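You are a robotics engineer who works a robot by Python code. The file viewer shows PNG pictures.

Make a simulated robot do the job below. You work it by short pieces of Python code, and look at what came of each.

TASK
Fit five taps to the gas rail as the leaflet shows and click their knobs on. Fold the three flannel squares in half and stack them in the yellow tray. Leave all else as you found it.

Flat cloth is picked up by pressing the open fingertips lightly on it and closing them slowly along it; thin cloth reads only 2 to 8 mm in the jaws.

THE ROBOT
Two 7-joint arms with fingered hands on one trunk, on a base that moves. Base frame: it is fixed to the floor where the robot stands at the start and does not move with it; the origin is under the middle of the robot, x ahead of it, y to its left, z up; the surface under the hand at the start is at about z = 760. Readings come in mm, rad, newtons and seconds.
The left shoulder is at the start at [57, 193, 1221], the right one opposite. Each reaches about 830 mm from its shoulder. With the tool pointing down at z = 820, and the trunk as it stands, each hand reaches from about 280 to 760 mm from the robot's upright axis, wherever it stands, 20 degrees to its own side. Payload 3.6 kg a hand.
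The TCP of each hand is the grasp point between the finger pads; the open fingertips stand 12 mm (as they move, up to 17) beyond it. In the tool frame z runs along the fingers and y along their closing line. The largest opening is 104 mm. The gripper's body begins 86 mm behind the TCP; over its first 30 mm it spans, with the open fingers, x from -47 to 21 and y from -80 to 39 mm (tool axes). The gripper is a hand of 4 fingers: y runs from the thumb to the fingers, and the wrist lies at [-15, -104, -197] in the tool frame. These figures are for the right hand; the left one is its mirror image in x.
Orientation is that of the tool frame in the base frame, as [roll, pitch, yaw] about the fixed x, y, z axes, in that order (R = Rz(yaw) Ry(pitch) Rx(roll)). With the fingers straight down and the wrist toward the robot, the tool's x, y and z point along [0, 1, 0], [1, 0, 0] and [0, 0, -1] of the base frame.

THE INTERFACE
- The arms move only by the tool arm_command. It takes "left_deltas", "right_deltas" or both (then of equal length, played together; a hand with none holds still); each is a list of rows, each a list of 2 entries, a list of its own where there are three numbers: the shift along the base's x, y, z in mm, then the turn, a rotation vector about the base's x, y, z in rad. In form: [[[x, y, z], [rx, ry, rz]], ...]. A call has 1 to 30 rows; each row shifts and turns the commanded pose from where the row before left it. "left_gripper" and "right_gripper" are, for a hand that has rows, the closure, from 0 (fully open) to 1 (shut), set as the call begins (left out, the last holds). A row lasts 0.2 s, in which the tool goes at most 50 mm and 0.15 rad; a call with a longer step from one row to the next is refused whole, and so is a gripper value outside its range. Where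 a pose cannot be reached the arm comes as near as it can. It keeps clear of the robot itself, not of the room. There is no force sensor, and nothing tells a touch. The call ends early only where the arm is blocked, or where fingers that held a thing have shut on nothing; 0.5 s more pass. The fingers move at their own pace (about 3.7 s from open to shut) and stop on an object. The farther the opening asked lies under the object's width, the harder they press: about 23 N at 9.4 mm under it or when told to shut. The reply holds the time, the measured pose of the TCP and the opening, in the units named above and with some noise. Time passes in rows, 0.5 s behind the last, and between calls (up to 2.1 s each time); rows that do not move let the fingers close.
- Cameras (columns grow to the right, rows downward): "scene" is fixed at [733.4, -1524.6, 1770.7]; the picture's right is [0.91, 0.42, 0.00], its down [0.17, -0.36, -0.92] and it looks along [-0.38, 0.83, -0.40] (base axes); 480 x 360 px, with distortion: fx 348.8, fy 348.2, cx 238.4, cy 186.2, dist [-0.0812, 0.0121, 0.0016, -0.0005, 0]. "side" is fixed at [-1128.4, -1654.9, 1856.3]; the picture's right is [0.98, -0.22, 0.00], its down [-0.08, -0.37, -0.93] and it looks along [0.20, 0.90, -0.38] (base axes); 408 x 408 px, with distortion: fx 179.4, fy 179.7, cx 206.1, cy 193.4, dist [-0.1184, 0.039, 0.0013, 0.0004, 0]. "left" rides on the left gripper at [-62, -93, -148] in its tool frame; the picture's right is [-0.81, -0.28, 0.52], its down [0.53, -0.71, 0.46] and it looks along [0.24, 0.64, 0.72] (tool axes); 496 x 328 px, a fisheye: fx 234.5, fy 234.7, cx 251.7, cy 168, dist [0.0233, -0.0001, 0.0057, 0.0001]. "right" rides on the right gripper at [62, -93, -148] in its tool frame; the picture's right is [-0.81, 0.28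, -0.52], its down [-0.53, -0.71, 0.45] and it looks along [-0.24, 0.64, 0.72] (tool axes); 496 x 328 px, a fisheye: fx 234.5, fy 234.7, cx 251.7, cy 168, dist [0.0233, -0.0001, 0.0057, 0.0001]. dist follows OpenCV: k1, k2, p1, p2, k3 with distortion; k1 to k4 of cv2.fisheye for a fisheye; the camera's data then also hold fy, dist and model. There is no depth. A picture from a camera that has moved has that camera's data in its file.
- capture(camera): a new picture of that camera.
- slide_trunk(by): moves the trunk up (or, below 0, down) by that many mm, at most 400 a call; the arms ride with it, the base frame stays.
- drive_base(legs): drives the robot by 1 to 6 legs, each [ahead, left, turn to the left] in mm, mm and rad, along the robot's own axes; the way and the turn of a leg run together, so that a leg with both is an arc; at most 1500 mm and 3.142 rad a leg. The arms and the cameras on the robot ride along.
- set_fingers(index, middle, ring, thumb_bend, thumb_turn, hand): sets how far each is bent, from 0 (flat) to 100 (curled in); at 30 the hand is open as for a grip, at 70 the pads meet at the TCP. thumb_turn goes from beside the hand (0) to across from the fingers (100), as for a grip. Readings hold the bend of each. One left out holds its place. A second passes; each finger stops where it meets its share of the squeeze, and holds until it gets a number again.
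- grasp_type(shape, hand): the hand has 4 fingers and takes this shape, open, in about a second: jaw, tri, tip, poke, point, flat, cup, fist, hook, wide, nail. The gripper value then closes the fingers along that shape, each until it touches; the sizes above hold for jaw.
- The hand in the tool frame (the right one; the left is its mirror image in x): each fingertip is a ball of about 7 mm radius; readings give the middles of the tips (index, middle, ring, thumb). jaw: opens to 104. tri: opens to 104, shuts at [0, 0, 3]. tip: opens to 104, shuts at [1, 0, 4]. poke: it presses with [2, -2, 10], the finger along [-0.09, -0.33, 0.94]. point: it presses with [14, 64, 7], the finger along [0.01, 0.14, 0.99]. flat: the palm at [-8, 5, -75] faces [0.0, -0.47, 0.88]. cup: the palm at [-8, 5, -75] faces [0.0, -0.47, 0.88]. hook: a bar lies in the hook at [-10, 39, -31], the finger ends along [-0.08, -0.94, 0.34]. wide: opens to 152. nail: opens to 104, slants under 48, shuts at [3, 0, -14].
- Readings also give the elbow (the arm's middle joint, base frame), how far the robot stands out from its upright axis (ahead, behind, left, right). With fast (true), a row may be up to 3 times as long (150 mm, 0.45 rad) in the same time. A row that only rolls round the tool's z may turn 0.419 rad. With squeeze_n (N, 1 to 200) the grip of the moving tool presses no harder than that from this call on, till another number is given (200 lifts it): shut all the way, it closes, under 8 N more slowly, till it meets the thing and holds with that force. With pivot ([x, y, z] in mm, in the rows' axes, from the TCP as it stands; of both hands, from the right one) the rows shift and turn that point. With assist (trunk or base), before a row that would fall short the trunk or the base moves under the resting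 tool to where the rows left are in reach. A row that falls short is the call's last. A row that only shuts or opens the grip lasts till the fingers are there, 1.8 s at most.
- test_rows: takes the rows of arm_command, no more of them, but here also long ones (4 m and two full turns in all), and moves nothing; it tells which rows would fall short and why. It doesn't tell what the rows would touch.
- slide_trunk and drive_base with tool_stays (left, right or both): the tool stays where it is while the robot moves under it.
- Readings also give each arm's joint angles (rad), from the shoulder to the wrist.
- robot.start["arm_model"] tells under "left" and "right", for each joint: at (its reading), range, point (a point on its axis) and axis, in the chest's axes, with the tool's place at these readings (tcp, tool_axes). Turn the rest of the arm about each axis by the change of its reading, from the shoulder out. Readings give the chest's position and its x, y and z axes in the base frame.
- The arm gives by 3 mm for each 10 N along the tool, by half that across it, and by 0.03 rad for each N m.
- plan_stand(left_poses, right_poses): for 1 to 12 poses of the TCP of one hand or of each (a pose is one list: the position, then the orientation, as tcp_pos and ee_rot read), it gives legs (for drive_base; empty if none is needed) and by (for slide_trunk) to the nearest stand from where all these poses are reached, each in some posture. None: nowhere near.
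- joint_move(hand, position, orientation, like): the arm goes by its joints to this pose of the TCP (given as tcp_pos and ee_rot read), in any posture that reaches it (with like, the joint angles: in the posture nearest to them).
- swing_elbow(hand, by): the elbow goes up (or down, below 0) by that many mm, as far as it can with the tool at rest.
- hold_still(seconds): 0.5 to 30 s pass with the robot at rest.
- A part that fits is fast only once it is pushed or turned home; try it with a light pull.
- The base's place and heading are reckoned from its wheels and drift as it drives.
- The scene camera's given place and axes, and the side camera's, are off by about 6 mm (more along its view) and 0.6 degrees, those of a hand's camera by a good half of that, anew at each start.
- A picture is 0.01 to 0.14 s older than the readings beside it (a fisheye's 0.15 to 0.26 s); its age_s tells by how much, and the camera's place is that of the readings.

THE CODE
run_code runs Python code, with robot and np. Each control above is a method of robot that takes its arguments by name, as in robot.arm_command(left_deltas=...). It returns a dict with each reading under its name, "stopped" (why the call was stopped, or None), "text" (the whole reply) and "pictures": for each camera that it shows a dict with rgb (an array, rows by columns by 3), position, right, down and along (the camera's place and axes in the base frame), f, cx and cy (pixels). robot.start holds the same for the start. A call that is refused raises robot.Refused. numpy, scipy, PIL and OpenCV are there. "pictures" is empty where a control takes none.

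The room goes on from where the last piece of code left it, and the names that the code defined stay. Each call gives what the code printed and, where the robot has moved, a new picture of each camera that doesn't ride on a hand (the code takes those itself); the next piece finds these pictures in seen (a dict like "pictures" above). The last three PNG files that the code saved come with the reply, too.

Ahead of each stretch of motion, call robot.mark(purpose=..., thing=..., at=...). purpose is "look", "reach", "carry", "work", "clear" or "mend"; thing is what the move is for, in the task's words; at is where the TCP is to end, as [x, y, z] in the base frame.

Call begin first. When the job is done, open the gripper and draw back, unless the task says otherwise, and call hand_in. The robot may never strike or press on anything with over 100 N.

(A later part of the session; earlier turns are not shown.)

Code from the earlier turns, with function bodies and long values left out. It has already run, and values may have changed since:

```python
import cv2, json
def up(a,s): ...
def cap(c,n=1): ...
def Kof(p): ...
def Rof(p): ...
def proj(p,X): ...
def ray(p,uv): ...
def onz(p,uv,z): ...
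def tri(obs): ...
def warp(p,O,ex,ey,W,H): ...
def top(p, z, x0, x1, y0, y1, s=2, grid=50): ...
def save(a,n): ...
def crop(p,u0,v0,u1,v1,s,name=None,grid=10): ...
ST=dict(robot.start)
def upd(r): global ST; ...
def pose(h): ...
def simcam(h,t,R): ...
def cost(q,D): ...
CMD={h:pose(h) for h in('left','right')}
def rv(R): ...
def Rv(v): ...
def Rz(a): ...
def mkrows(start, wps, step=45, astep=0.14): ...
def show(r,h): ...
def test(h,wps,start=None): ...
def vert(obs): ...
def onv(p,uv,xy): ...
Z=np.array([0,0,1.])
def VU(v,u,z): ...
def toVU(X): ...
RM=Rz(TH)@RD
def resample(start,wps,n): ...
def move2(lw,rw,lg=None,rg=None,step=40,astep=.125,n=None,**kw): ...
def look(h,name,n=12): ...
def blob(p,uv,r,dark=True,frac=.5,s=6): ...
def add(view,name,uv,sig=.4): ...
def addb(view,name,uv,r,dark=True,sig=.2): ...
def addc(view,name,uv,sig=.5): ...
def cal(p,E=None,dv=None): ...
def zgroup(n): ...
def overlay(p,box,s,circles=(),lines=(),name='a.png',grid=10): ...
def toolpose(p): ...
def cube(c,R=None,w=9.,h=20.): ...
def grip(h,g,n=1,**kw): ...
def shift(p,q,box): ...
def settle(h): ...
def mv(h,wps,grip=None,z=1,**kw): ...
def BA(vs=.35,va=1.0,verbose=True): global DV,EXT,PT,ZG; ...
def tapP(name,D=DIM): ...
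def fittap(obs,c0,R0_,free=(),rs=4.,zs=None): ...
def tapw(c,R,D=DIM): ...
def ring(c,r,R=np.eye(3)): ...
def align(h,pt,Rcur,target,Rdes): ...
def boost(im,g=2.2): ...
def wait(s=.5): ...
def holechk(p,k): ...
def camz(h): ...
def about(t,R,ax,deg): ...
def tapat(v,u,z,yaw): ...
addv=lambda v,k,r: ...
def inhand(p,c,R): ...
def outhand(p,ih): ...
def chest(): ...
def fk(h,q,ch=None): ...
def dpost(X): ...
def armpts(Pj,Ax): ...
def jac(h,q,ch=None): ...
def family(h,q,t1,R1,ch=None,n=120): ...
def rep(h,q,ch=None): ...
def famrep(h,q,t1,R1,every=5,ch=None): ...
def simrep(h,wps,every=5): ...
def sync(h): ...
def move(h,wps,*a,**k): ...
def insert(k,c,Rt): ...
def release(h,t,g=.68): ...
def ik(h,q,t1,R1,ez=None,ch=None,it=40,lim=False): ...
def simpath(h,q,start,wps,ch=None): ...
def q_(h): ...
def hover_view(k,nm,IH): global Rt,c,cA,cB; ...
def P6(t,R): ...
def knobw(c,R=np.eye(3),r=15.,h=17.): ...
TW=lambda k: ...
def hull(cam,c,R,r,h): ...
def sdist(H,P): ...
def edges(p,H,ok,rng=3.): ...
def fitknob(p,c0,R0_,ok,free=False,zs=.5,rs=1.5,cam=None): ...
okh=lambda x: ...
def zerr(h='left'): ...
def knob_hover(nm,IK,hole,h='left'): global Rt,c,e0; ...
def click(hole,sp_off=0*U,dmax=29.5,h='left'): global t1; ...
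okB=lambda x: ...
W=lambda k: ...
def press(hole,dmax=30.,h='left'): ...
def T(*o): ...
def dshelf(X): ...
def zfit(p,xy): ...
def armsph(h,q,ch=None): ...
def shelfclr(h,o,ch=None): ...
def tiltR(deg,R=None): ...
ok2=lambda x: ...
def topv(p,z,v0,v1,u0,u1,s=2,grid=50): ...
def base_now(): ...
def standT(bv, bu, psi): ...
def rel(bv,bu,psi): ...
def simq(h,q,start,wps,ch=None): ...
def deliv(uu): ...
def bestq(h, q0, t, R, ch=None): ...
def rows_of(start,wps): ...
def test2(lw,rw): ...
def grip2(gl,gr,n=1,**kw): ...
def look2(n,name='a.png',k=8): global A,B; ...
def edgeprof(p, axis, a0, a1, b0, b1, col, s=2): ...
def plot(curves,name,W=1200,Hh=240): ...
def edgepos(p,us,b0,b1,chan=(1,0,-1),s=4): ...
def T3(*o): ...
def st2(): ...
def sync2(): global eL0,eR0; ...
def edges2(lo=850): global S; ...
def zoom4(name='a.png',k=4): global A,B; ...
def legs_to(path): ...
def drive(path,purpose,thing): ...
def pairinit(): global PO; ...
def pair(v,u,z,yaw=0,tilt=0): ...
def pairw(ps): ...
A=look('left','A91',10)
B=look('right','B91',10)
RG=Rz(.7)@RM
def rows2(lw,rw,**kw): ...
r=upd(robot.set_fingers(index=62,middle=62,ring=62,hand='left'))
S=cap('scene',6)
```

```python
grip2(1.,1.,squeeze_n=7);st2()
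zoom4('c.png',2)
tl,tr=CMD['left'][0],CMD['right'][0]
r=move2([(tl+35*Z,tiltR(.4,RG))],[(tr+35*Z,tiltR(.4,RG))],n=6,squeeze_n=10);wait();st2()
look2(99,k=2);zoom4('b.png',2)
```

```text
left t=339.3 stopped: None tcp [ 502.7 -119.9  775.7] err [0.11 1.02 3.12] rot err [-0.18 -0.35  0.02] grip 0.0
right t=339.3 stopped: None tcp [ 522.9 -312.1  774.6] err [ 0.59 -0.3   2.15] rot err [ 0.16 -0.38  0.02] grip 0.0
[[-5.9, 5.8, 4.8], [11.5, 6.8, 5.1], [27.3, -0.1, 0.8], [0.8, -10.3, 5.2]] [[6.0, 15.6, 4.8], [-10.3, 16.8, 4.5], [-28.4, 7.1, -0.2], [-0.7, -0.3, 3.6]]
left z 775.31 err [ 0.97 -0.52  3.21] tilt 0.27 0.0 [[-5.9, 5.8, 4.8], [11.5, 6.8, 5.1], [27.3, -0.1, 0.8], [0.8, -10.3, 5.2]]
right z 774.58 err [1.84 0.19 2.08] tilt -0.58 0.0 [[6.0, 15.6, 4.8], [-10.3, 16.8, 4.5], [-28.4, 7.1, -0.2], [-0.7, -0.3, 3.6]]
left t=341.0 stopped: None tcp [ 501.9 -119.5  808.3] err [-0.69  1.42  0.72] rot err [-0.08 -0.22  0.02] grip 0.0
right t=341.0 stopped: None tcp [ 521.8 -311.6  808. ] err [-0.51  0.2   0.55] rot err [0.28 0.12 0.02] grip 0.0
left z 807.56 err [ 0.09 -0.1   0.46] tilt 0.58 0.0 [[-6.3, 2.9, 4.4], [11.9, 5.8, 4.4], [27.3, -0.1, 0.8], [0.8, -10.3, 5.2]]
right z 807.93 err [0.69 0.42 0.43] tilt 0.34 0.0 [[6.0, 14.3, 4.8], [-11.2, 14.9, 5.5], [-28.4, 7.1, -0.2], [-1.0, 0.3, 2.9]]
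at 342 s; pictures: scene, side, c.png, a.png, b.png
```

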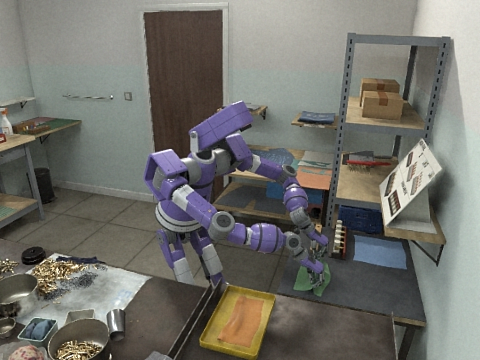

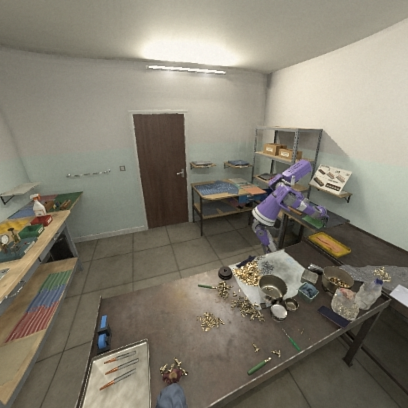

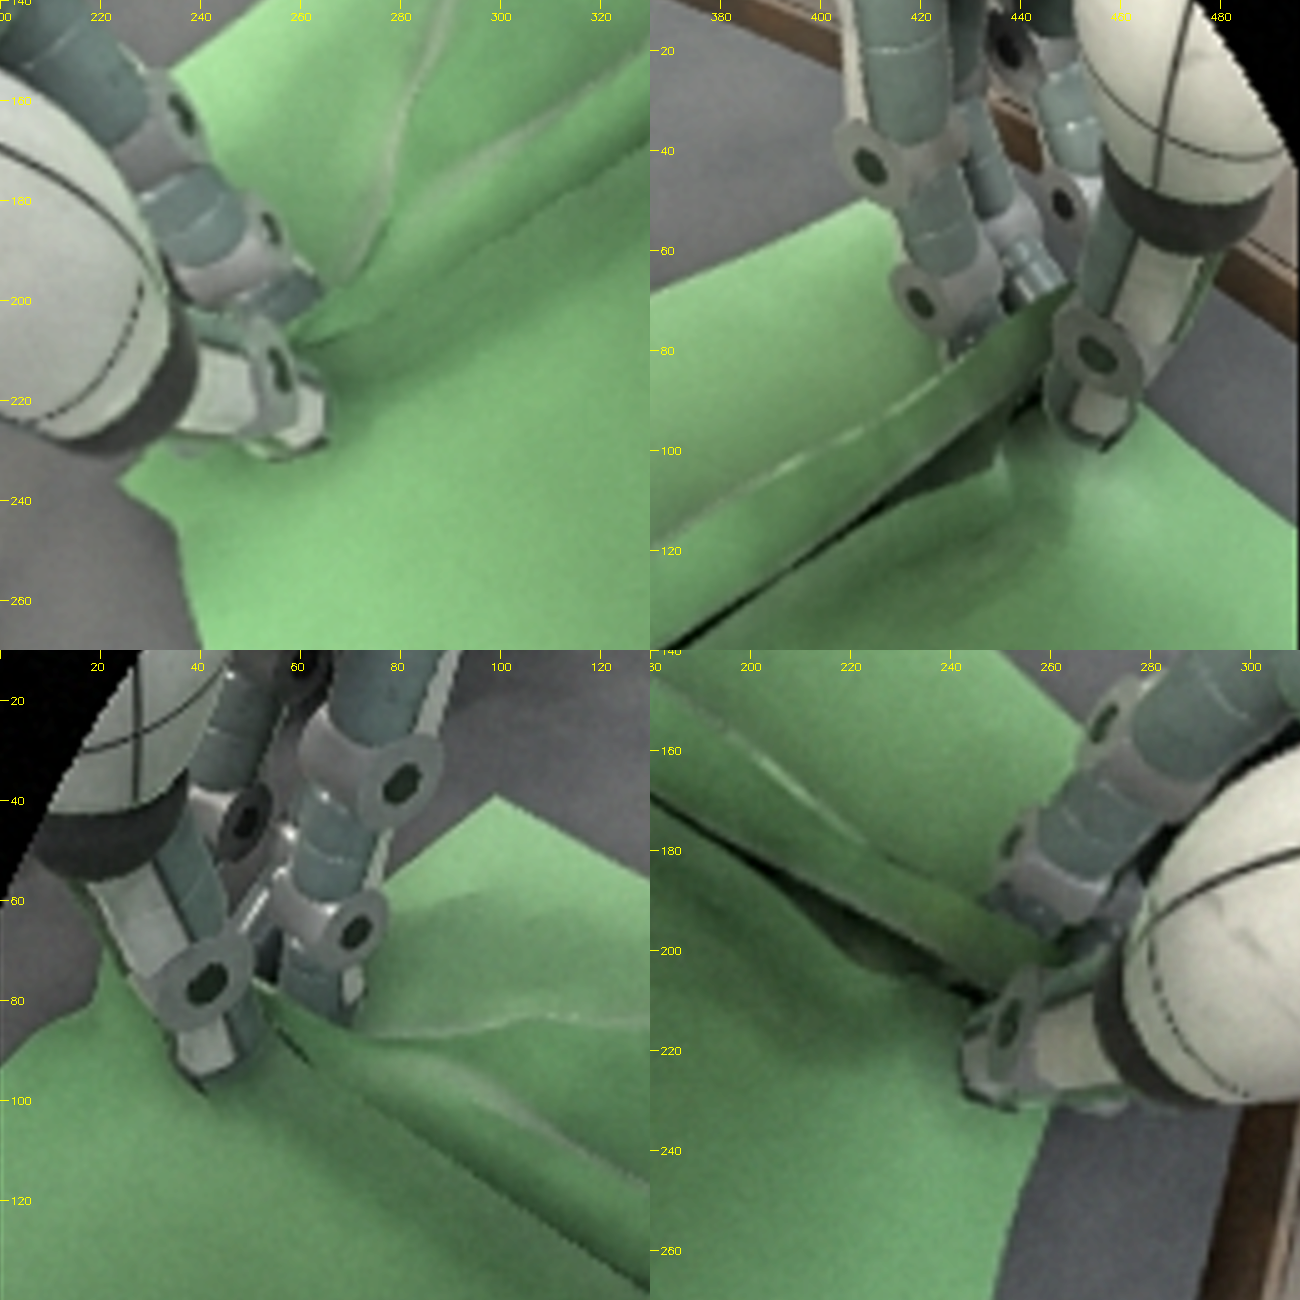

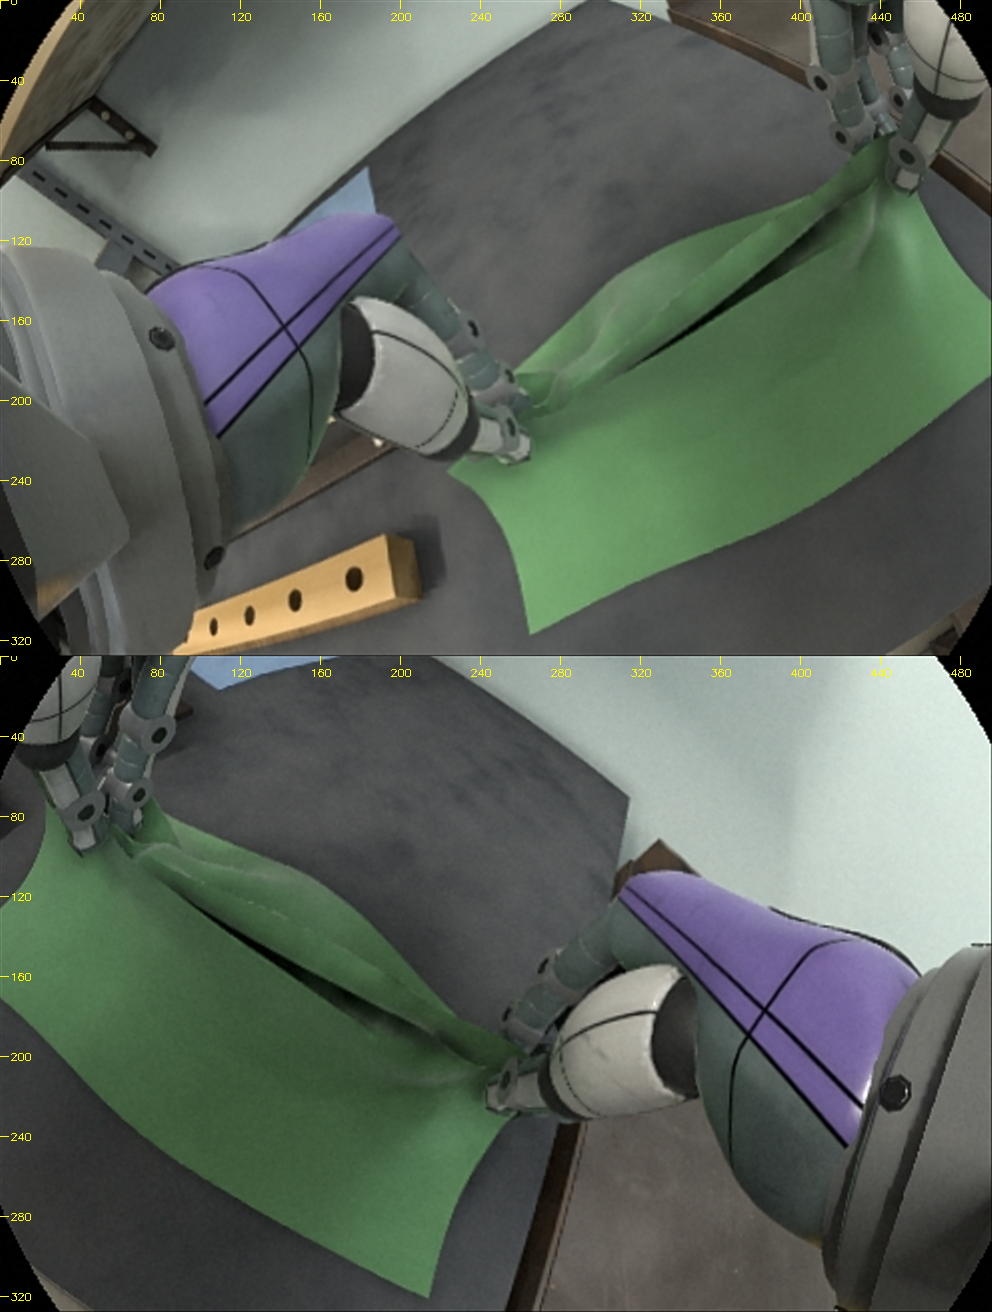

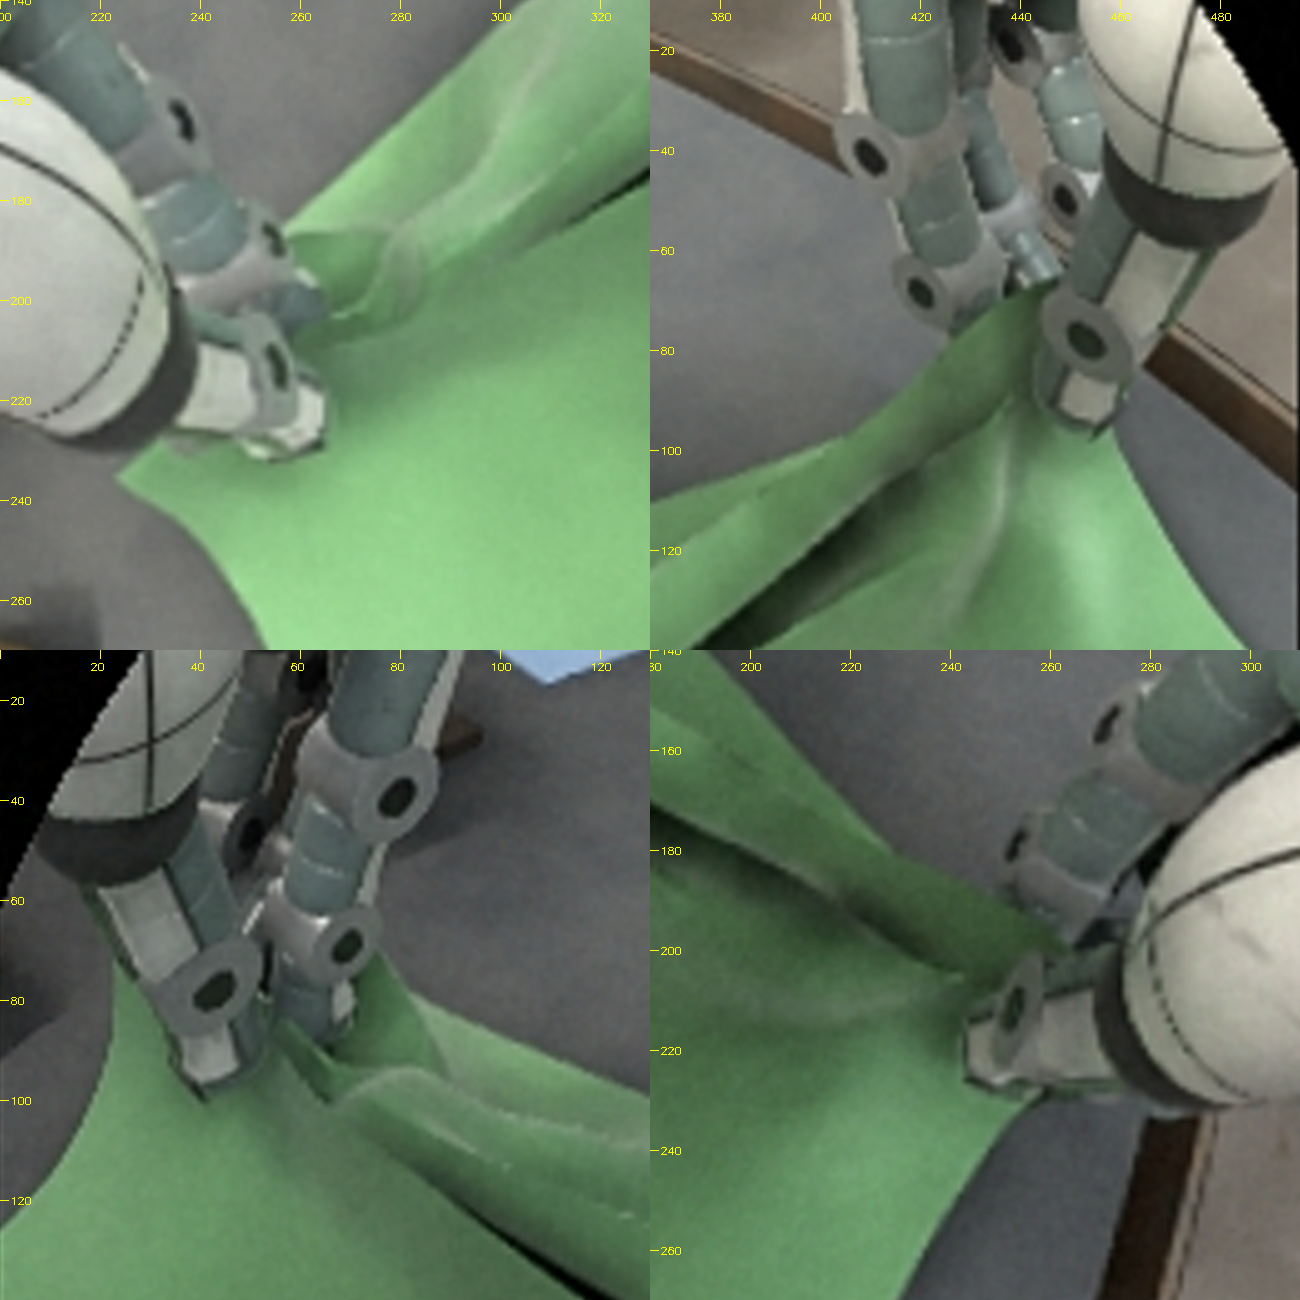

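```python
tl,tr=CMD['left'][0],CMD['right'][0]
robot.mark(purpose='work',thing='green flannel square',at=list(tr+75*Z))
r=move2([(tl+75*Z,None)],[(tr+75*Z,None)],n=8);wait();st2()
look2(100,k=2);zoom4('b.png',2)
S=cap('scene',6);S['h']='scene';crop(S,280,225,360,305,11,'c.png')
```

```text
left t=343.6 stopped: None tcp [ 501.6 -120.1  882.7] err [-0.99  0.82  0.12] rot err [ 0.03 -0.2   0.02] grip 0.0
right t=343.6 stopped: None tcp [ 522.1 -312.1  882. ] err [-0.21 -0.3  -0.45] rot err [0.28 0.12 0.02] grip 0.0
left z 882.27 err [-0.09 -0.67  0.17] tilt 0.59 0.0 [[-6.3, 2.9, 4.4], [11.9, 5.8, 4.4], [27.3, -0.1, 0.8], [0.8, -10.3, 5.2]]
right z 882.35 err [ 0.87  0.23 -0.15] tilt 0.35 0.0 [[6.0, 14.3, 4.8], [-11.2, 14.9, 5.5], [-28.4, 7.1, -0.2], [-1.0, 0.3, 2.9]]
at 345 s; pictures: scene, side, a.png, b.png, c.png
```

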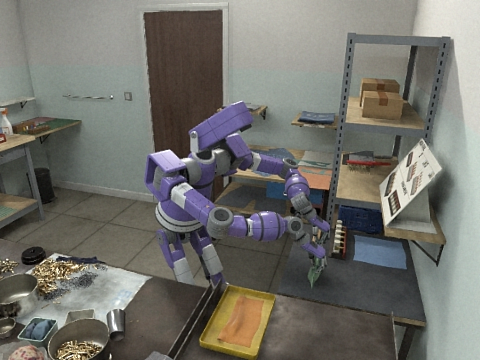

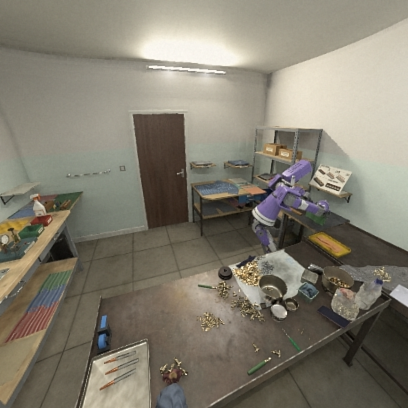

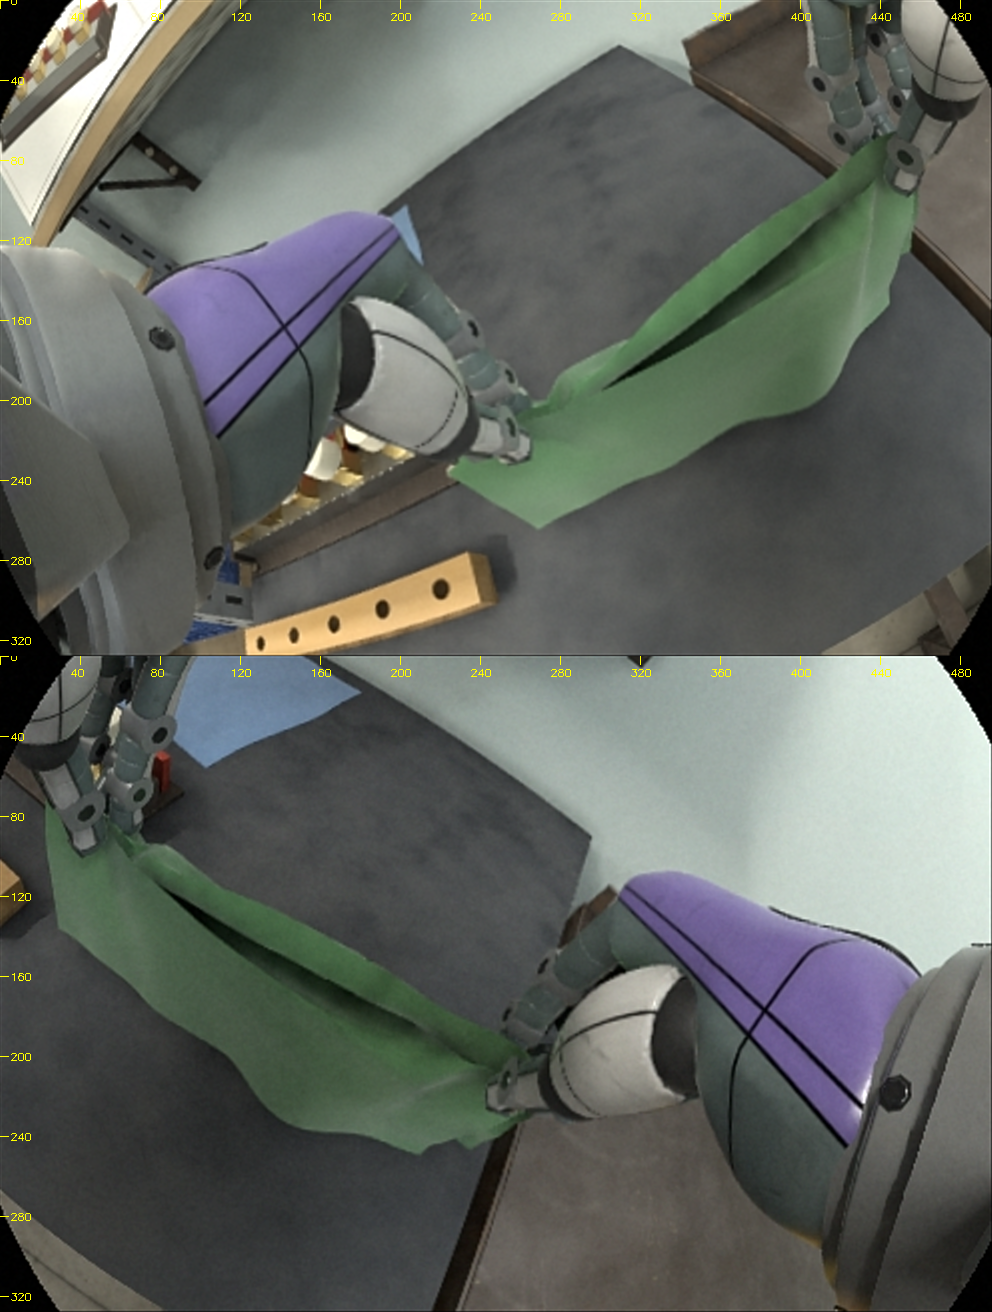

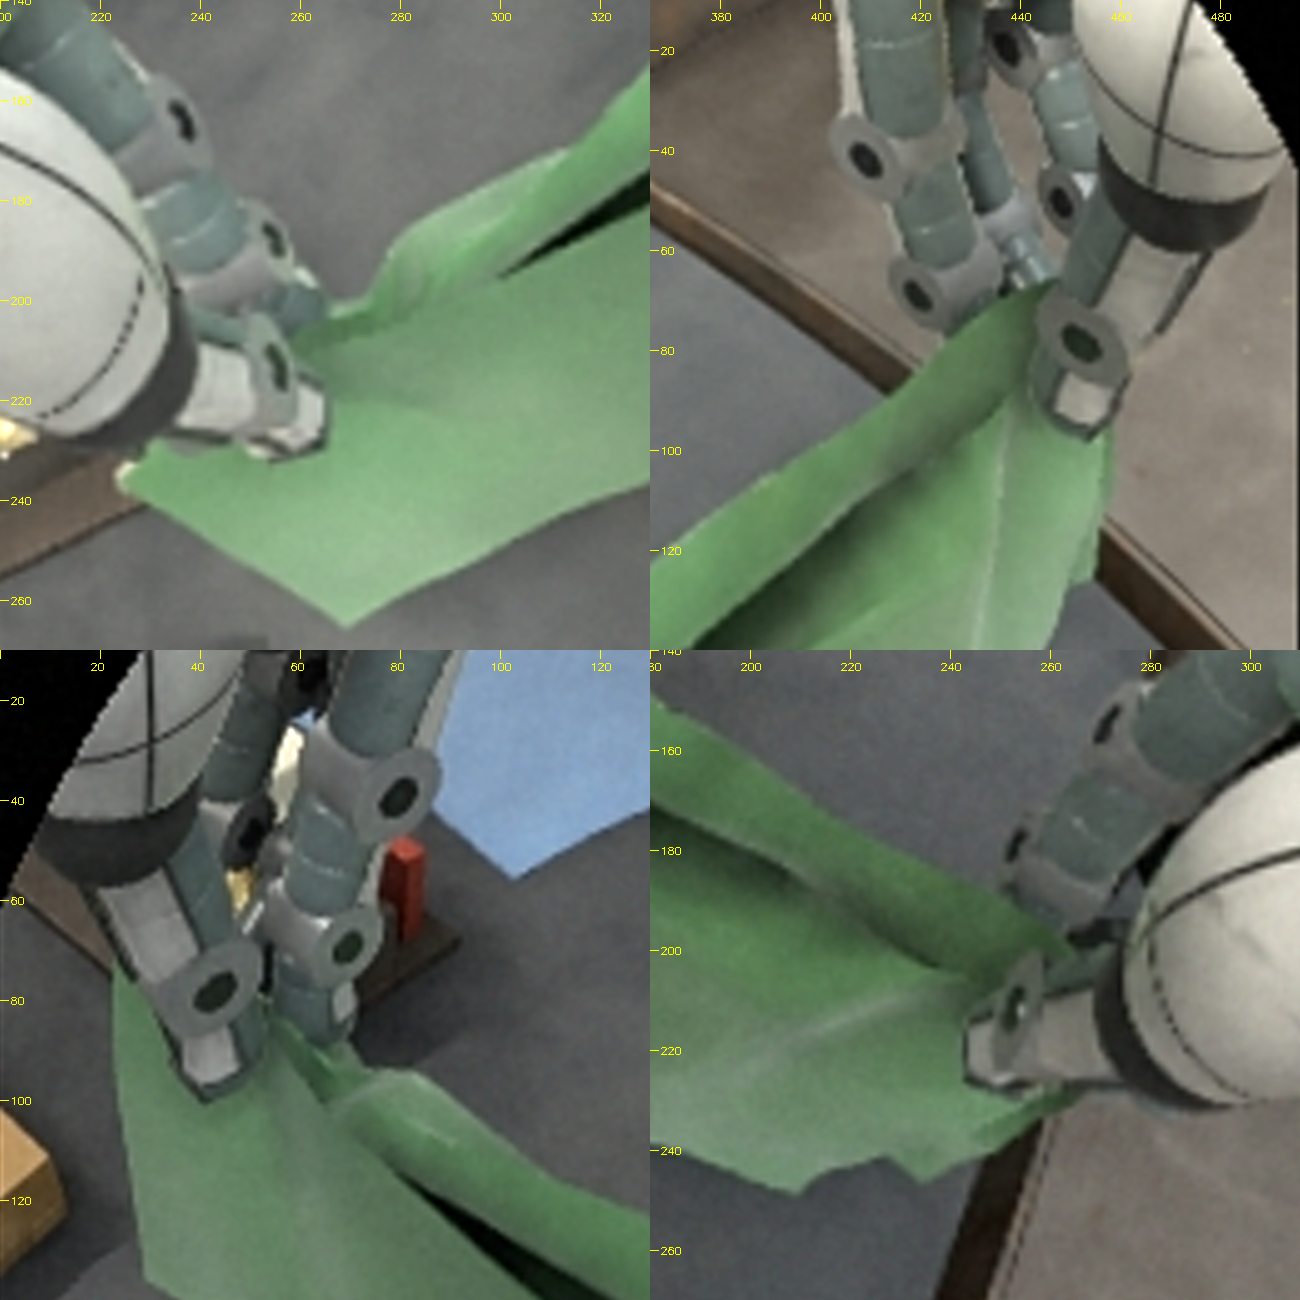

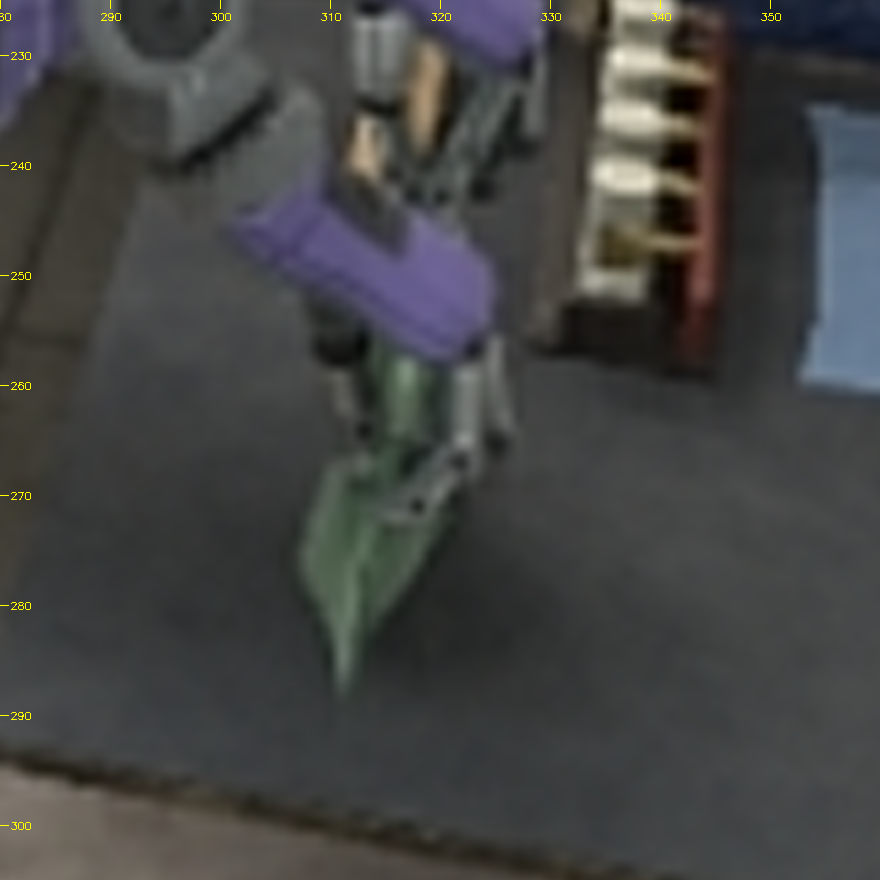

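```python
print(toVU(T3((A,(269.5,264)),(B,(29,136)))))
p0=pairinit();print(p0);uc=p0[1]-5
lay=[(492,uc,870,0,10),(495,uc,852,0,20),(478,uc,840,0,20),(455,uc,826,0,20),(436,uc,810,0,20),(422,uc,795,0,20),(412,uc,784,0,20)]
lw,rw=pairw(lay);print(test2(lw,rw)[:60])
robot.mark(purpose='mend',thing='green flannel square',at=list(rw[-1][0]))
r=move2(lw,rw,n=15)
grip2(.66,.66)
lw,rw=pairw([(398,uc,786,0,17),(388,uc,792,0,12),(395,uc,815,0,6),(450,uc,820,0,0)])
r=move2(lw,rw,n=9);wait();st2()
look2(101,k=3)
S=cap('scene',6);S['h']='scene';crop(S,275,240,355,310,11,'b.png')
save(np.hstack([topv(p,764,340,560,-440,-110,1.9) for p in (A,B)]),'c.png')
```

```text
[ 463.11 -145.99  791.85]
[ 481.29 -278.88  882.52   -1.3     0.  ]
every row is in reach
left fingertips at the last pose, as n
left t=348.3 stopped: None tcp [ 431.1 -133.7  785. ] err [-1.18  1.11  0.94] rot err [ 0.09 -0.2  -0.24] grip 0.0
right t=348.3 stopped: None tcp [ 455.4 -325.   784.4] err [-0.98  0.19  0.46] rot err [ 0.03  0.19 -0.13] grip 0.0
left t=349.5 stopped: None tcp [ 431.6 -133.5  784.4] err [-0.68  1.31  0.34] rot err [ 0.09 -0.2  -0.24] grip 35.0
right t=349.5 stopped: None tcp [ 455.9 -325.6  784.4] err [-0.48 -0.41  0.46] rot err [ 0.03  0.19 -0.13] grip 35.8
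[[-5.6, 24.8, 4.6], [10.6, 25.5, 4.4], [27.2, 24.9, -0.2], [-0.7, -25.8, 3.1]] [[6.1, 25.0, 4.2], [-11.1, 25.1, 3.8], [-28.0, 24.5, -0.2], [0.0, -24.2, 2.8]]
left t=351.8 stopped: None tcp [ 469.6 -129.8  820.7] err [-0.41  0.25  0.64] rot err [-0.09 -0.11  0.09] grip 34.9
right t=351.8 stopped: None tcp [ 494.2 -320.9  820.2] err [ 0.14 -0.47  0.26] rot err [ 0.3  -0.04 -0.08] grip 36.3
left z 820.05 err [ 0.2  -0.7   0.47] tilt 0.58 34.9 [[-5.6, 24.8, 4.6], [10.6, 25.5, 4.4], [27.6, 25.8, 0.0], [-0.7, -25.8, 3.1]]
right z 819.90 err [ 1.08  0.08 -0.08] tilt 0.65 36.3 [[6.1, 25.0, 4.2], [-11.1, 25.1, 3.8], [-28.0, 24.5, -0.2], [0.0, -24.2, 2.8]]
at 352 s; pictures: scene, side, a.png, b.png, c.png
```

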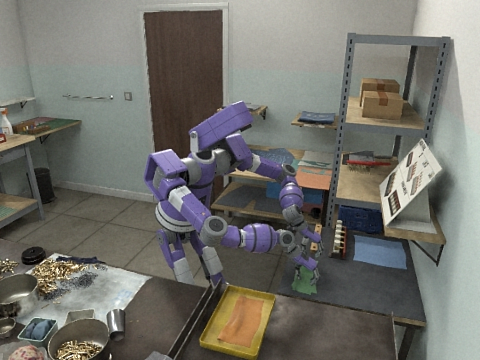

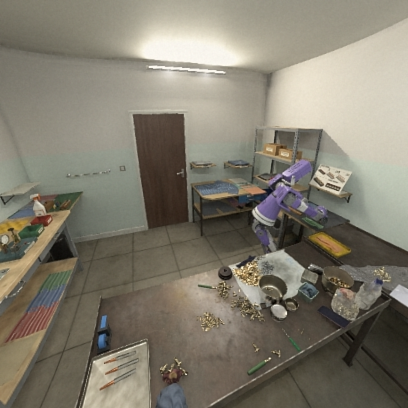

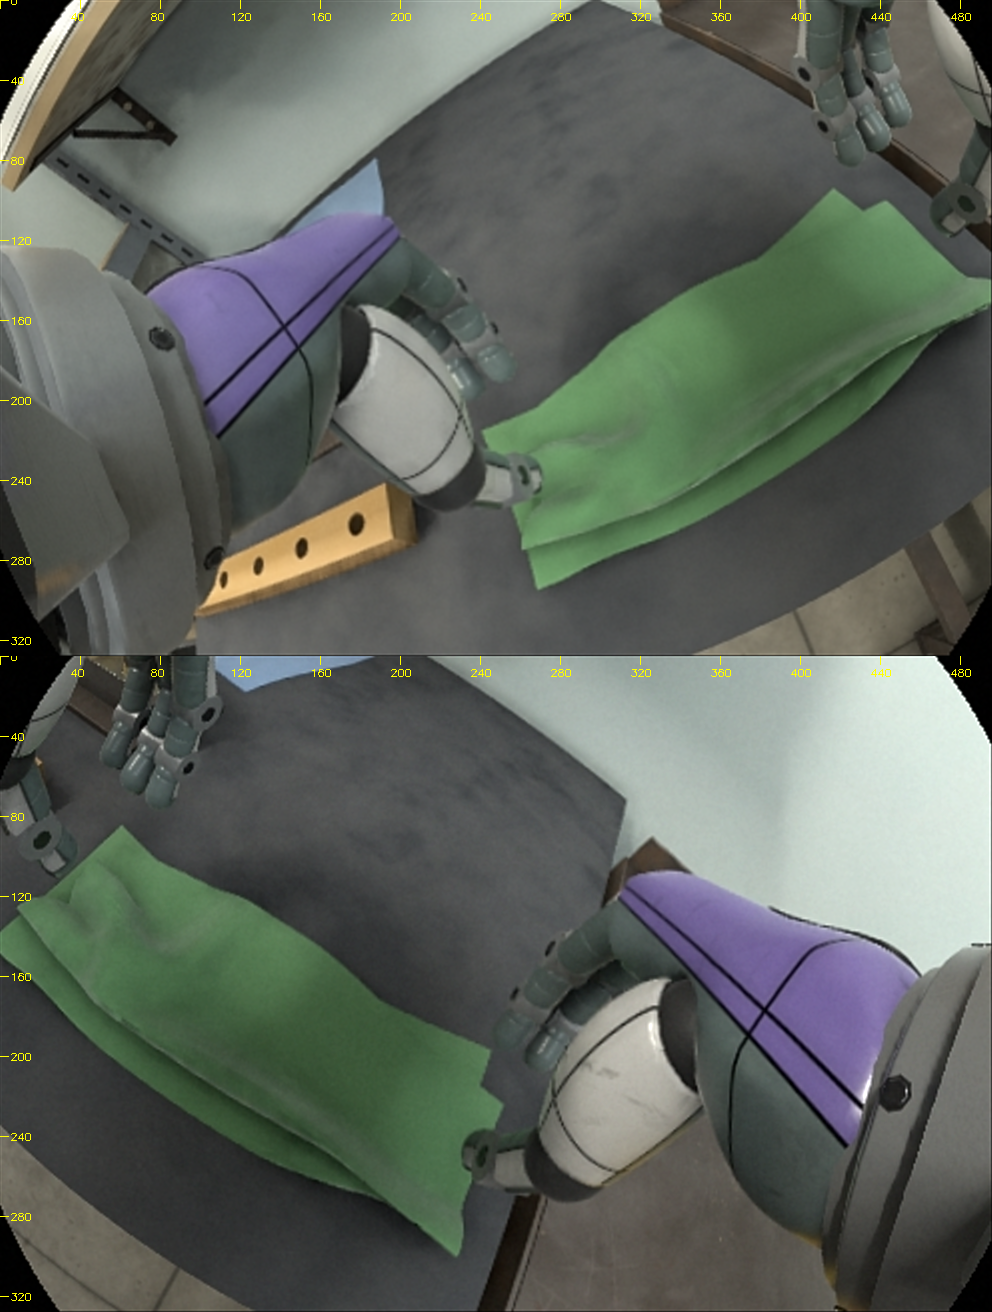

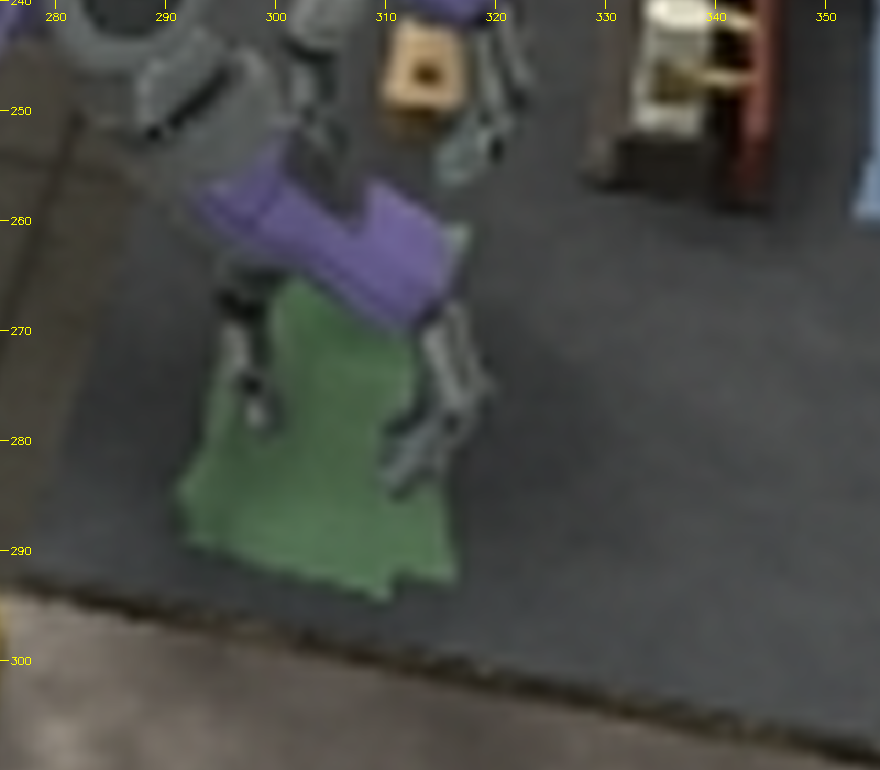

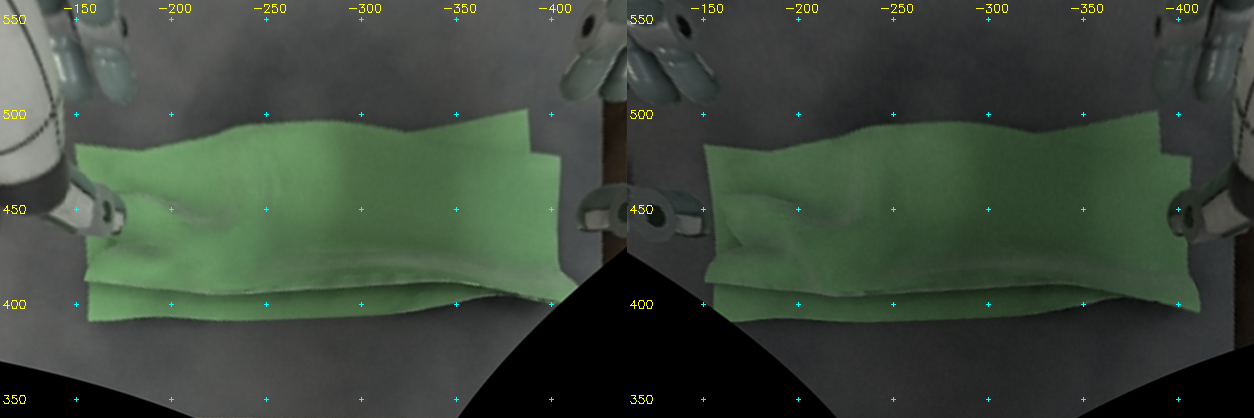

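```python
A=look('left','A101',24);B=look('right','B101',24)
def enh(im,lo,hi):
    g=im.astype(float);return np.clip((g-lo)/(hi-lo)*255,0,255).astype(np.uint8)
def hp(im):
    g=im.astype(float).mean(2);d=g-cv2.GaussianBlur(g,(0,0),12);return np.repeat(np.clip(128+d*18,0,255).astype(np.uint8)[...,None],3,2)
ims=[topv(p,764,370,520,-430,-130,3.6) for p in (A,B)]
save(np.vstack([enh(ims[0],40,190),enh(ims[1],30,140)]),'a.png')
save(np.vstack([hp(topv(p,764,370,520,-430,-130,3.6,0)) for p in (A,B)]),'b.png')
```

```text
at 352 s; pictures: a.png, b.png
```

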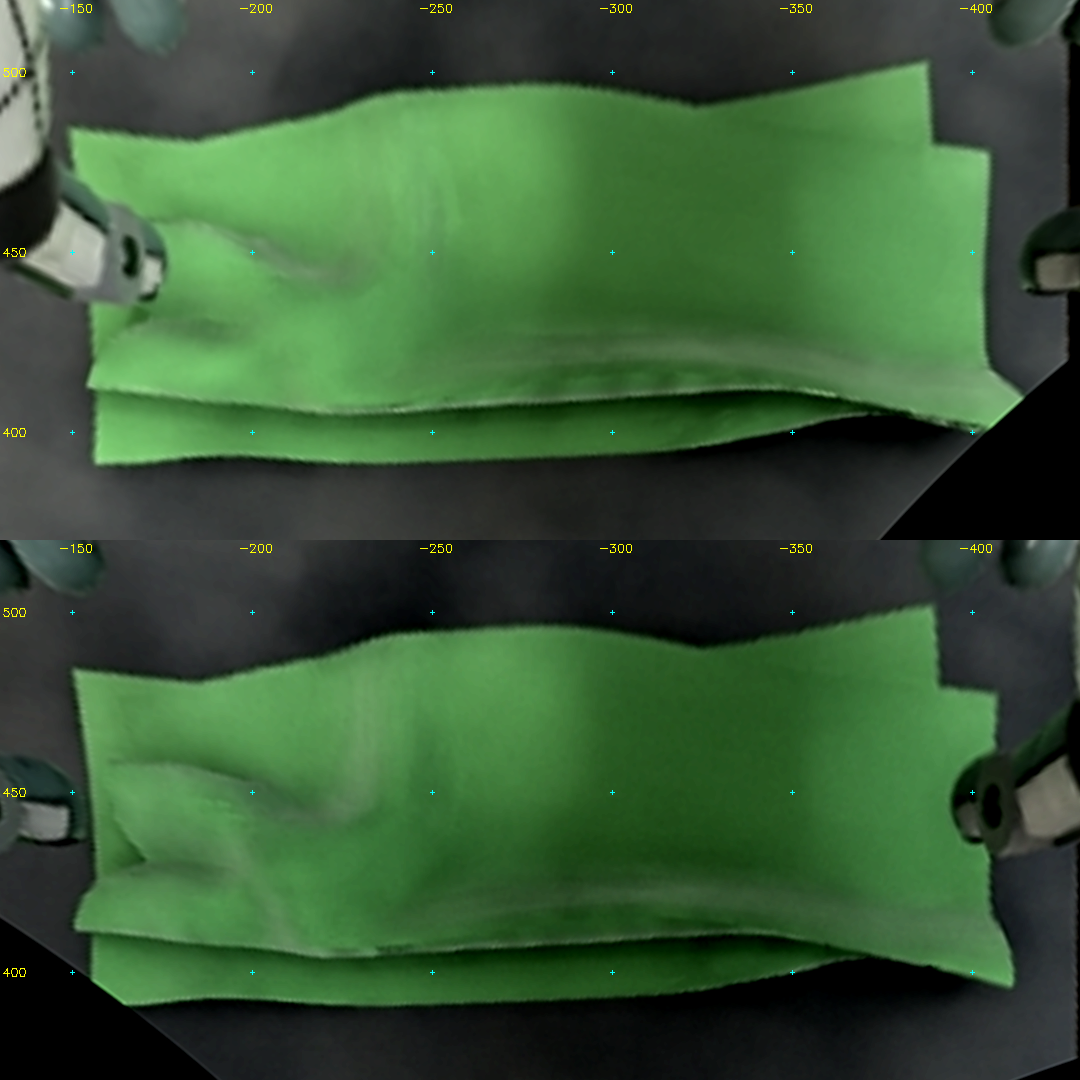

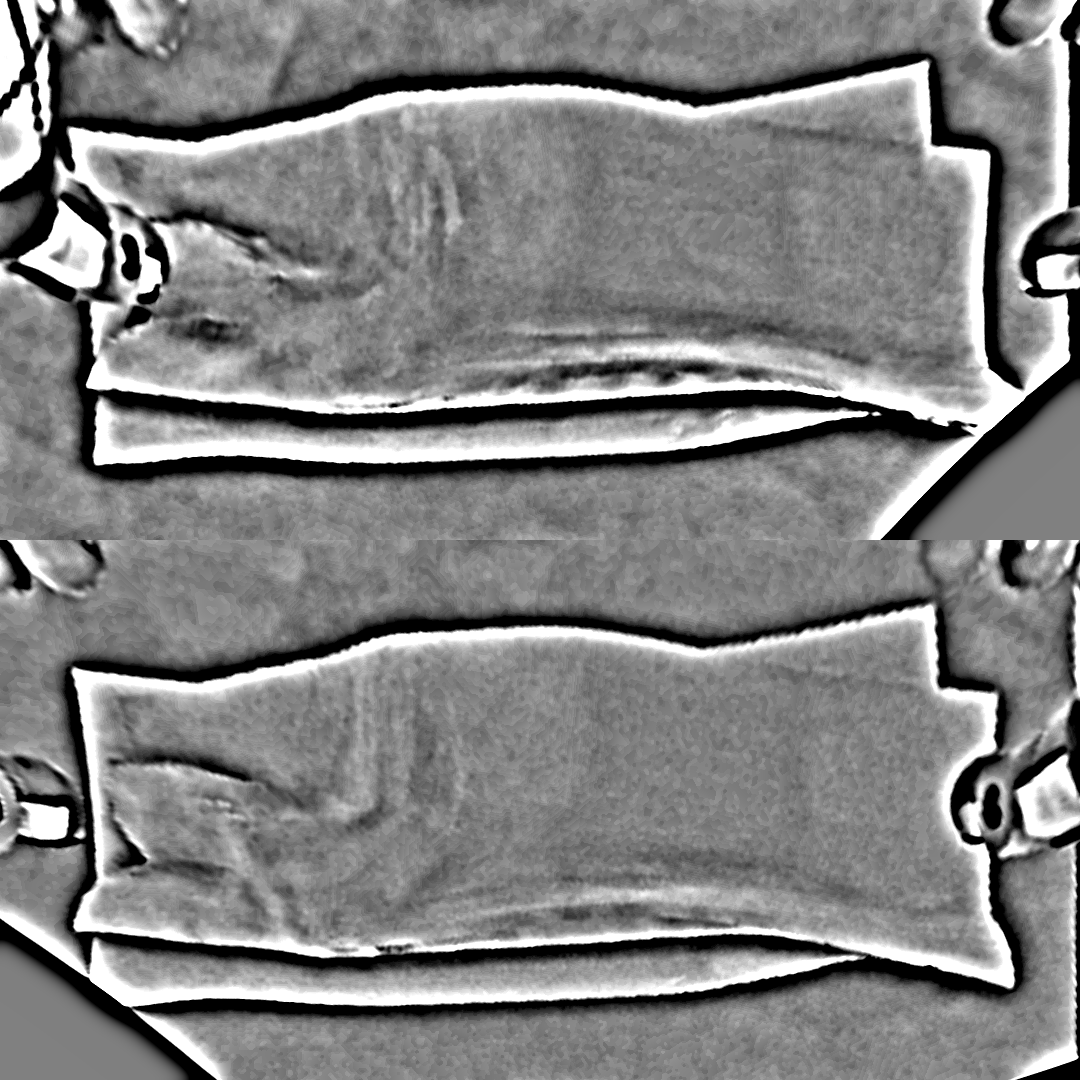

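```python
eL0=toVU(toolpose(A)[0]-CMD['left'][0]);eR0=toVU(toolpose(B)[0]-CMD['right'][0])
Rb=tiltR(-4,RM)
def LR(vl,ul,zl,vr,ur,zr,R): return (VU(*(np.array([vl,ul,zl])-eL0)),R),(VU(*(np.array([vr,ur,zr])-eR0)),R)
def rowsLR(seq,**kw): return rows2([s[0] for s in seq],[s[1] for s in seq],**kw)
def lin(a,b,n): return [np.array(a,float)+(np.array(b,float)-np.array(a,float))*(i+1)/n for i in range(n)]
seq=[LR(450+(408-450)*s,-187+4*s,820+(790-820)*s,450+(410-450)*s,-380+8*s,820+(790-820)*s,tiltR(-4*s,RM)) for s in np.linspace(0,1,7)[1:]]
seq+=[LR(408,-183,z,410,-372,z,Rb) for z in(783,779.5,777.3)]
robot.mark(purpose='mend',thing='green flannel square',at=list(seq[-1][1][0]))
rowsLR(seq,left_gripper=0.,right_gripper=0.);st2()
seq=[LR(408+d,-183,z,410+d,-372,z,Rb) for d,z in((5,777.3),(11,777.1),(18,776.8),(25,776.4),(30,776.1))]
rowsLR(seq);wait();st2()
look2(102,k=3)
save(np.hstack([topv(p,764,340,580,-440,-110,1.9) for p in (A,B)]),'c.png')
```

```text
stopped None 354.3
left z 777.51 err [ 0.14 -0.27  0.21] tilt -3.83 99.4 [[-5.2, 58.0, 3.0], [11.2, 58.7, 3.5], [26.8, 59.2, 1.1], [0.0, -60.2, 2.2]]
right z 777.81 err [-0.42  0.07  0.51] tilt -3.99 96.7 [[6.1, 55.3, 4.1], [-10.7, 58.9, 4.3], [-27.3, 60.0, 1.8], [0.0, -60.9, 1.0]]
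stopped None 355.9
left z 776.44 err [0.04 0.   0.34] tilt -3.81 96.7 [[-5.2, 58.0, 3.0], [11.2, 58.7, 3.5], [26.8, 59.2, 1.1], [0.0, -60.2, 2.2]]
right z 776.59 err [-0.43 -0.02  0.49] tilt -3.93 97.4 [[5.6, 59.5, 3.2], [-10.3, 60.3, 3.5], [-27.3, 60.0, 1.8], [0.0, -60.9, 1.0]]
at 357 s; pictures: scene, side, a.png, c.png
```

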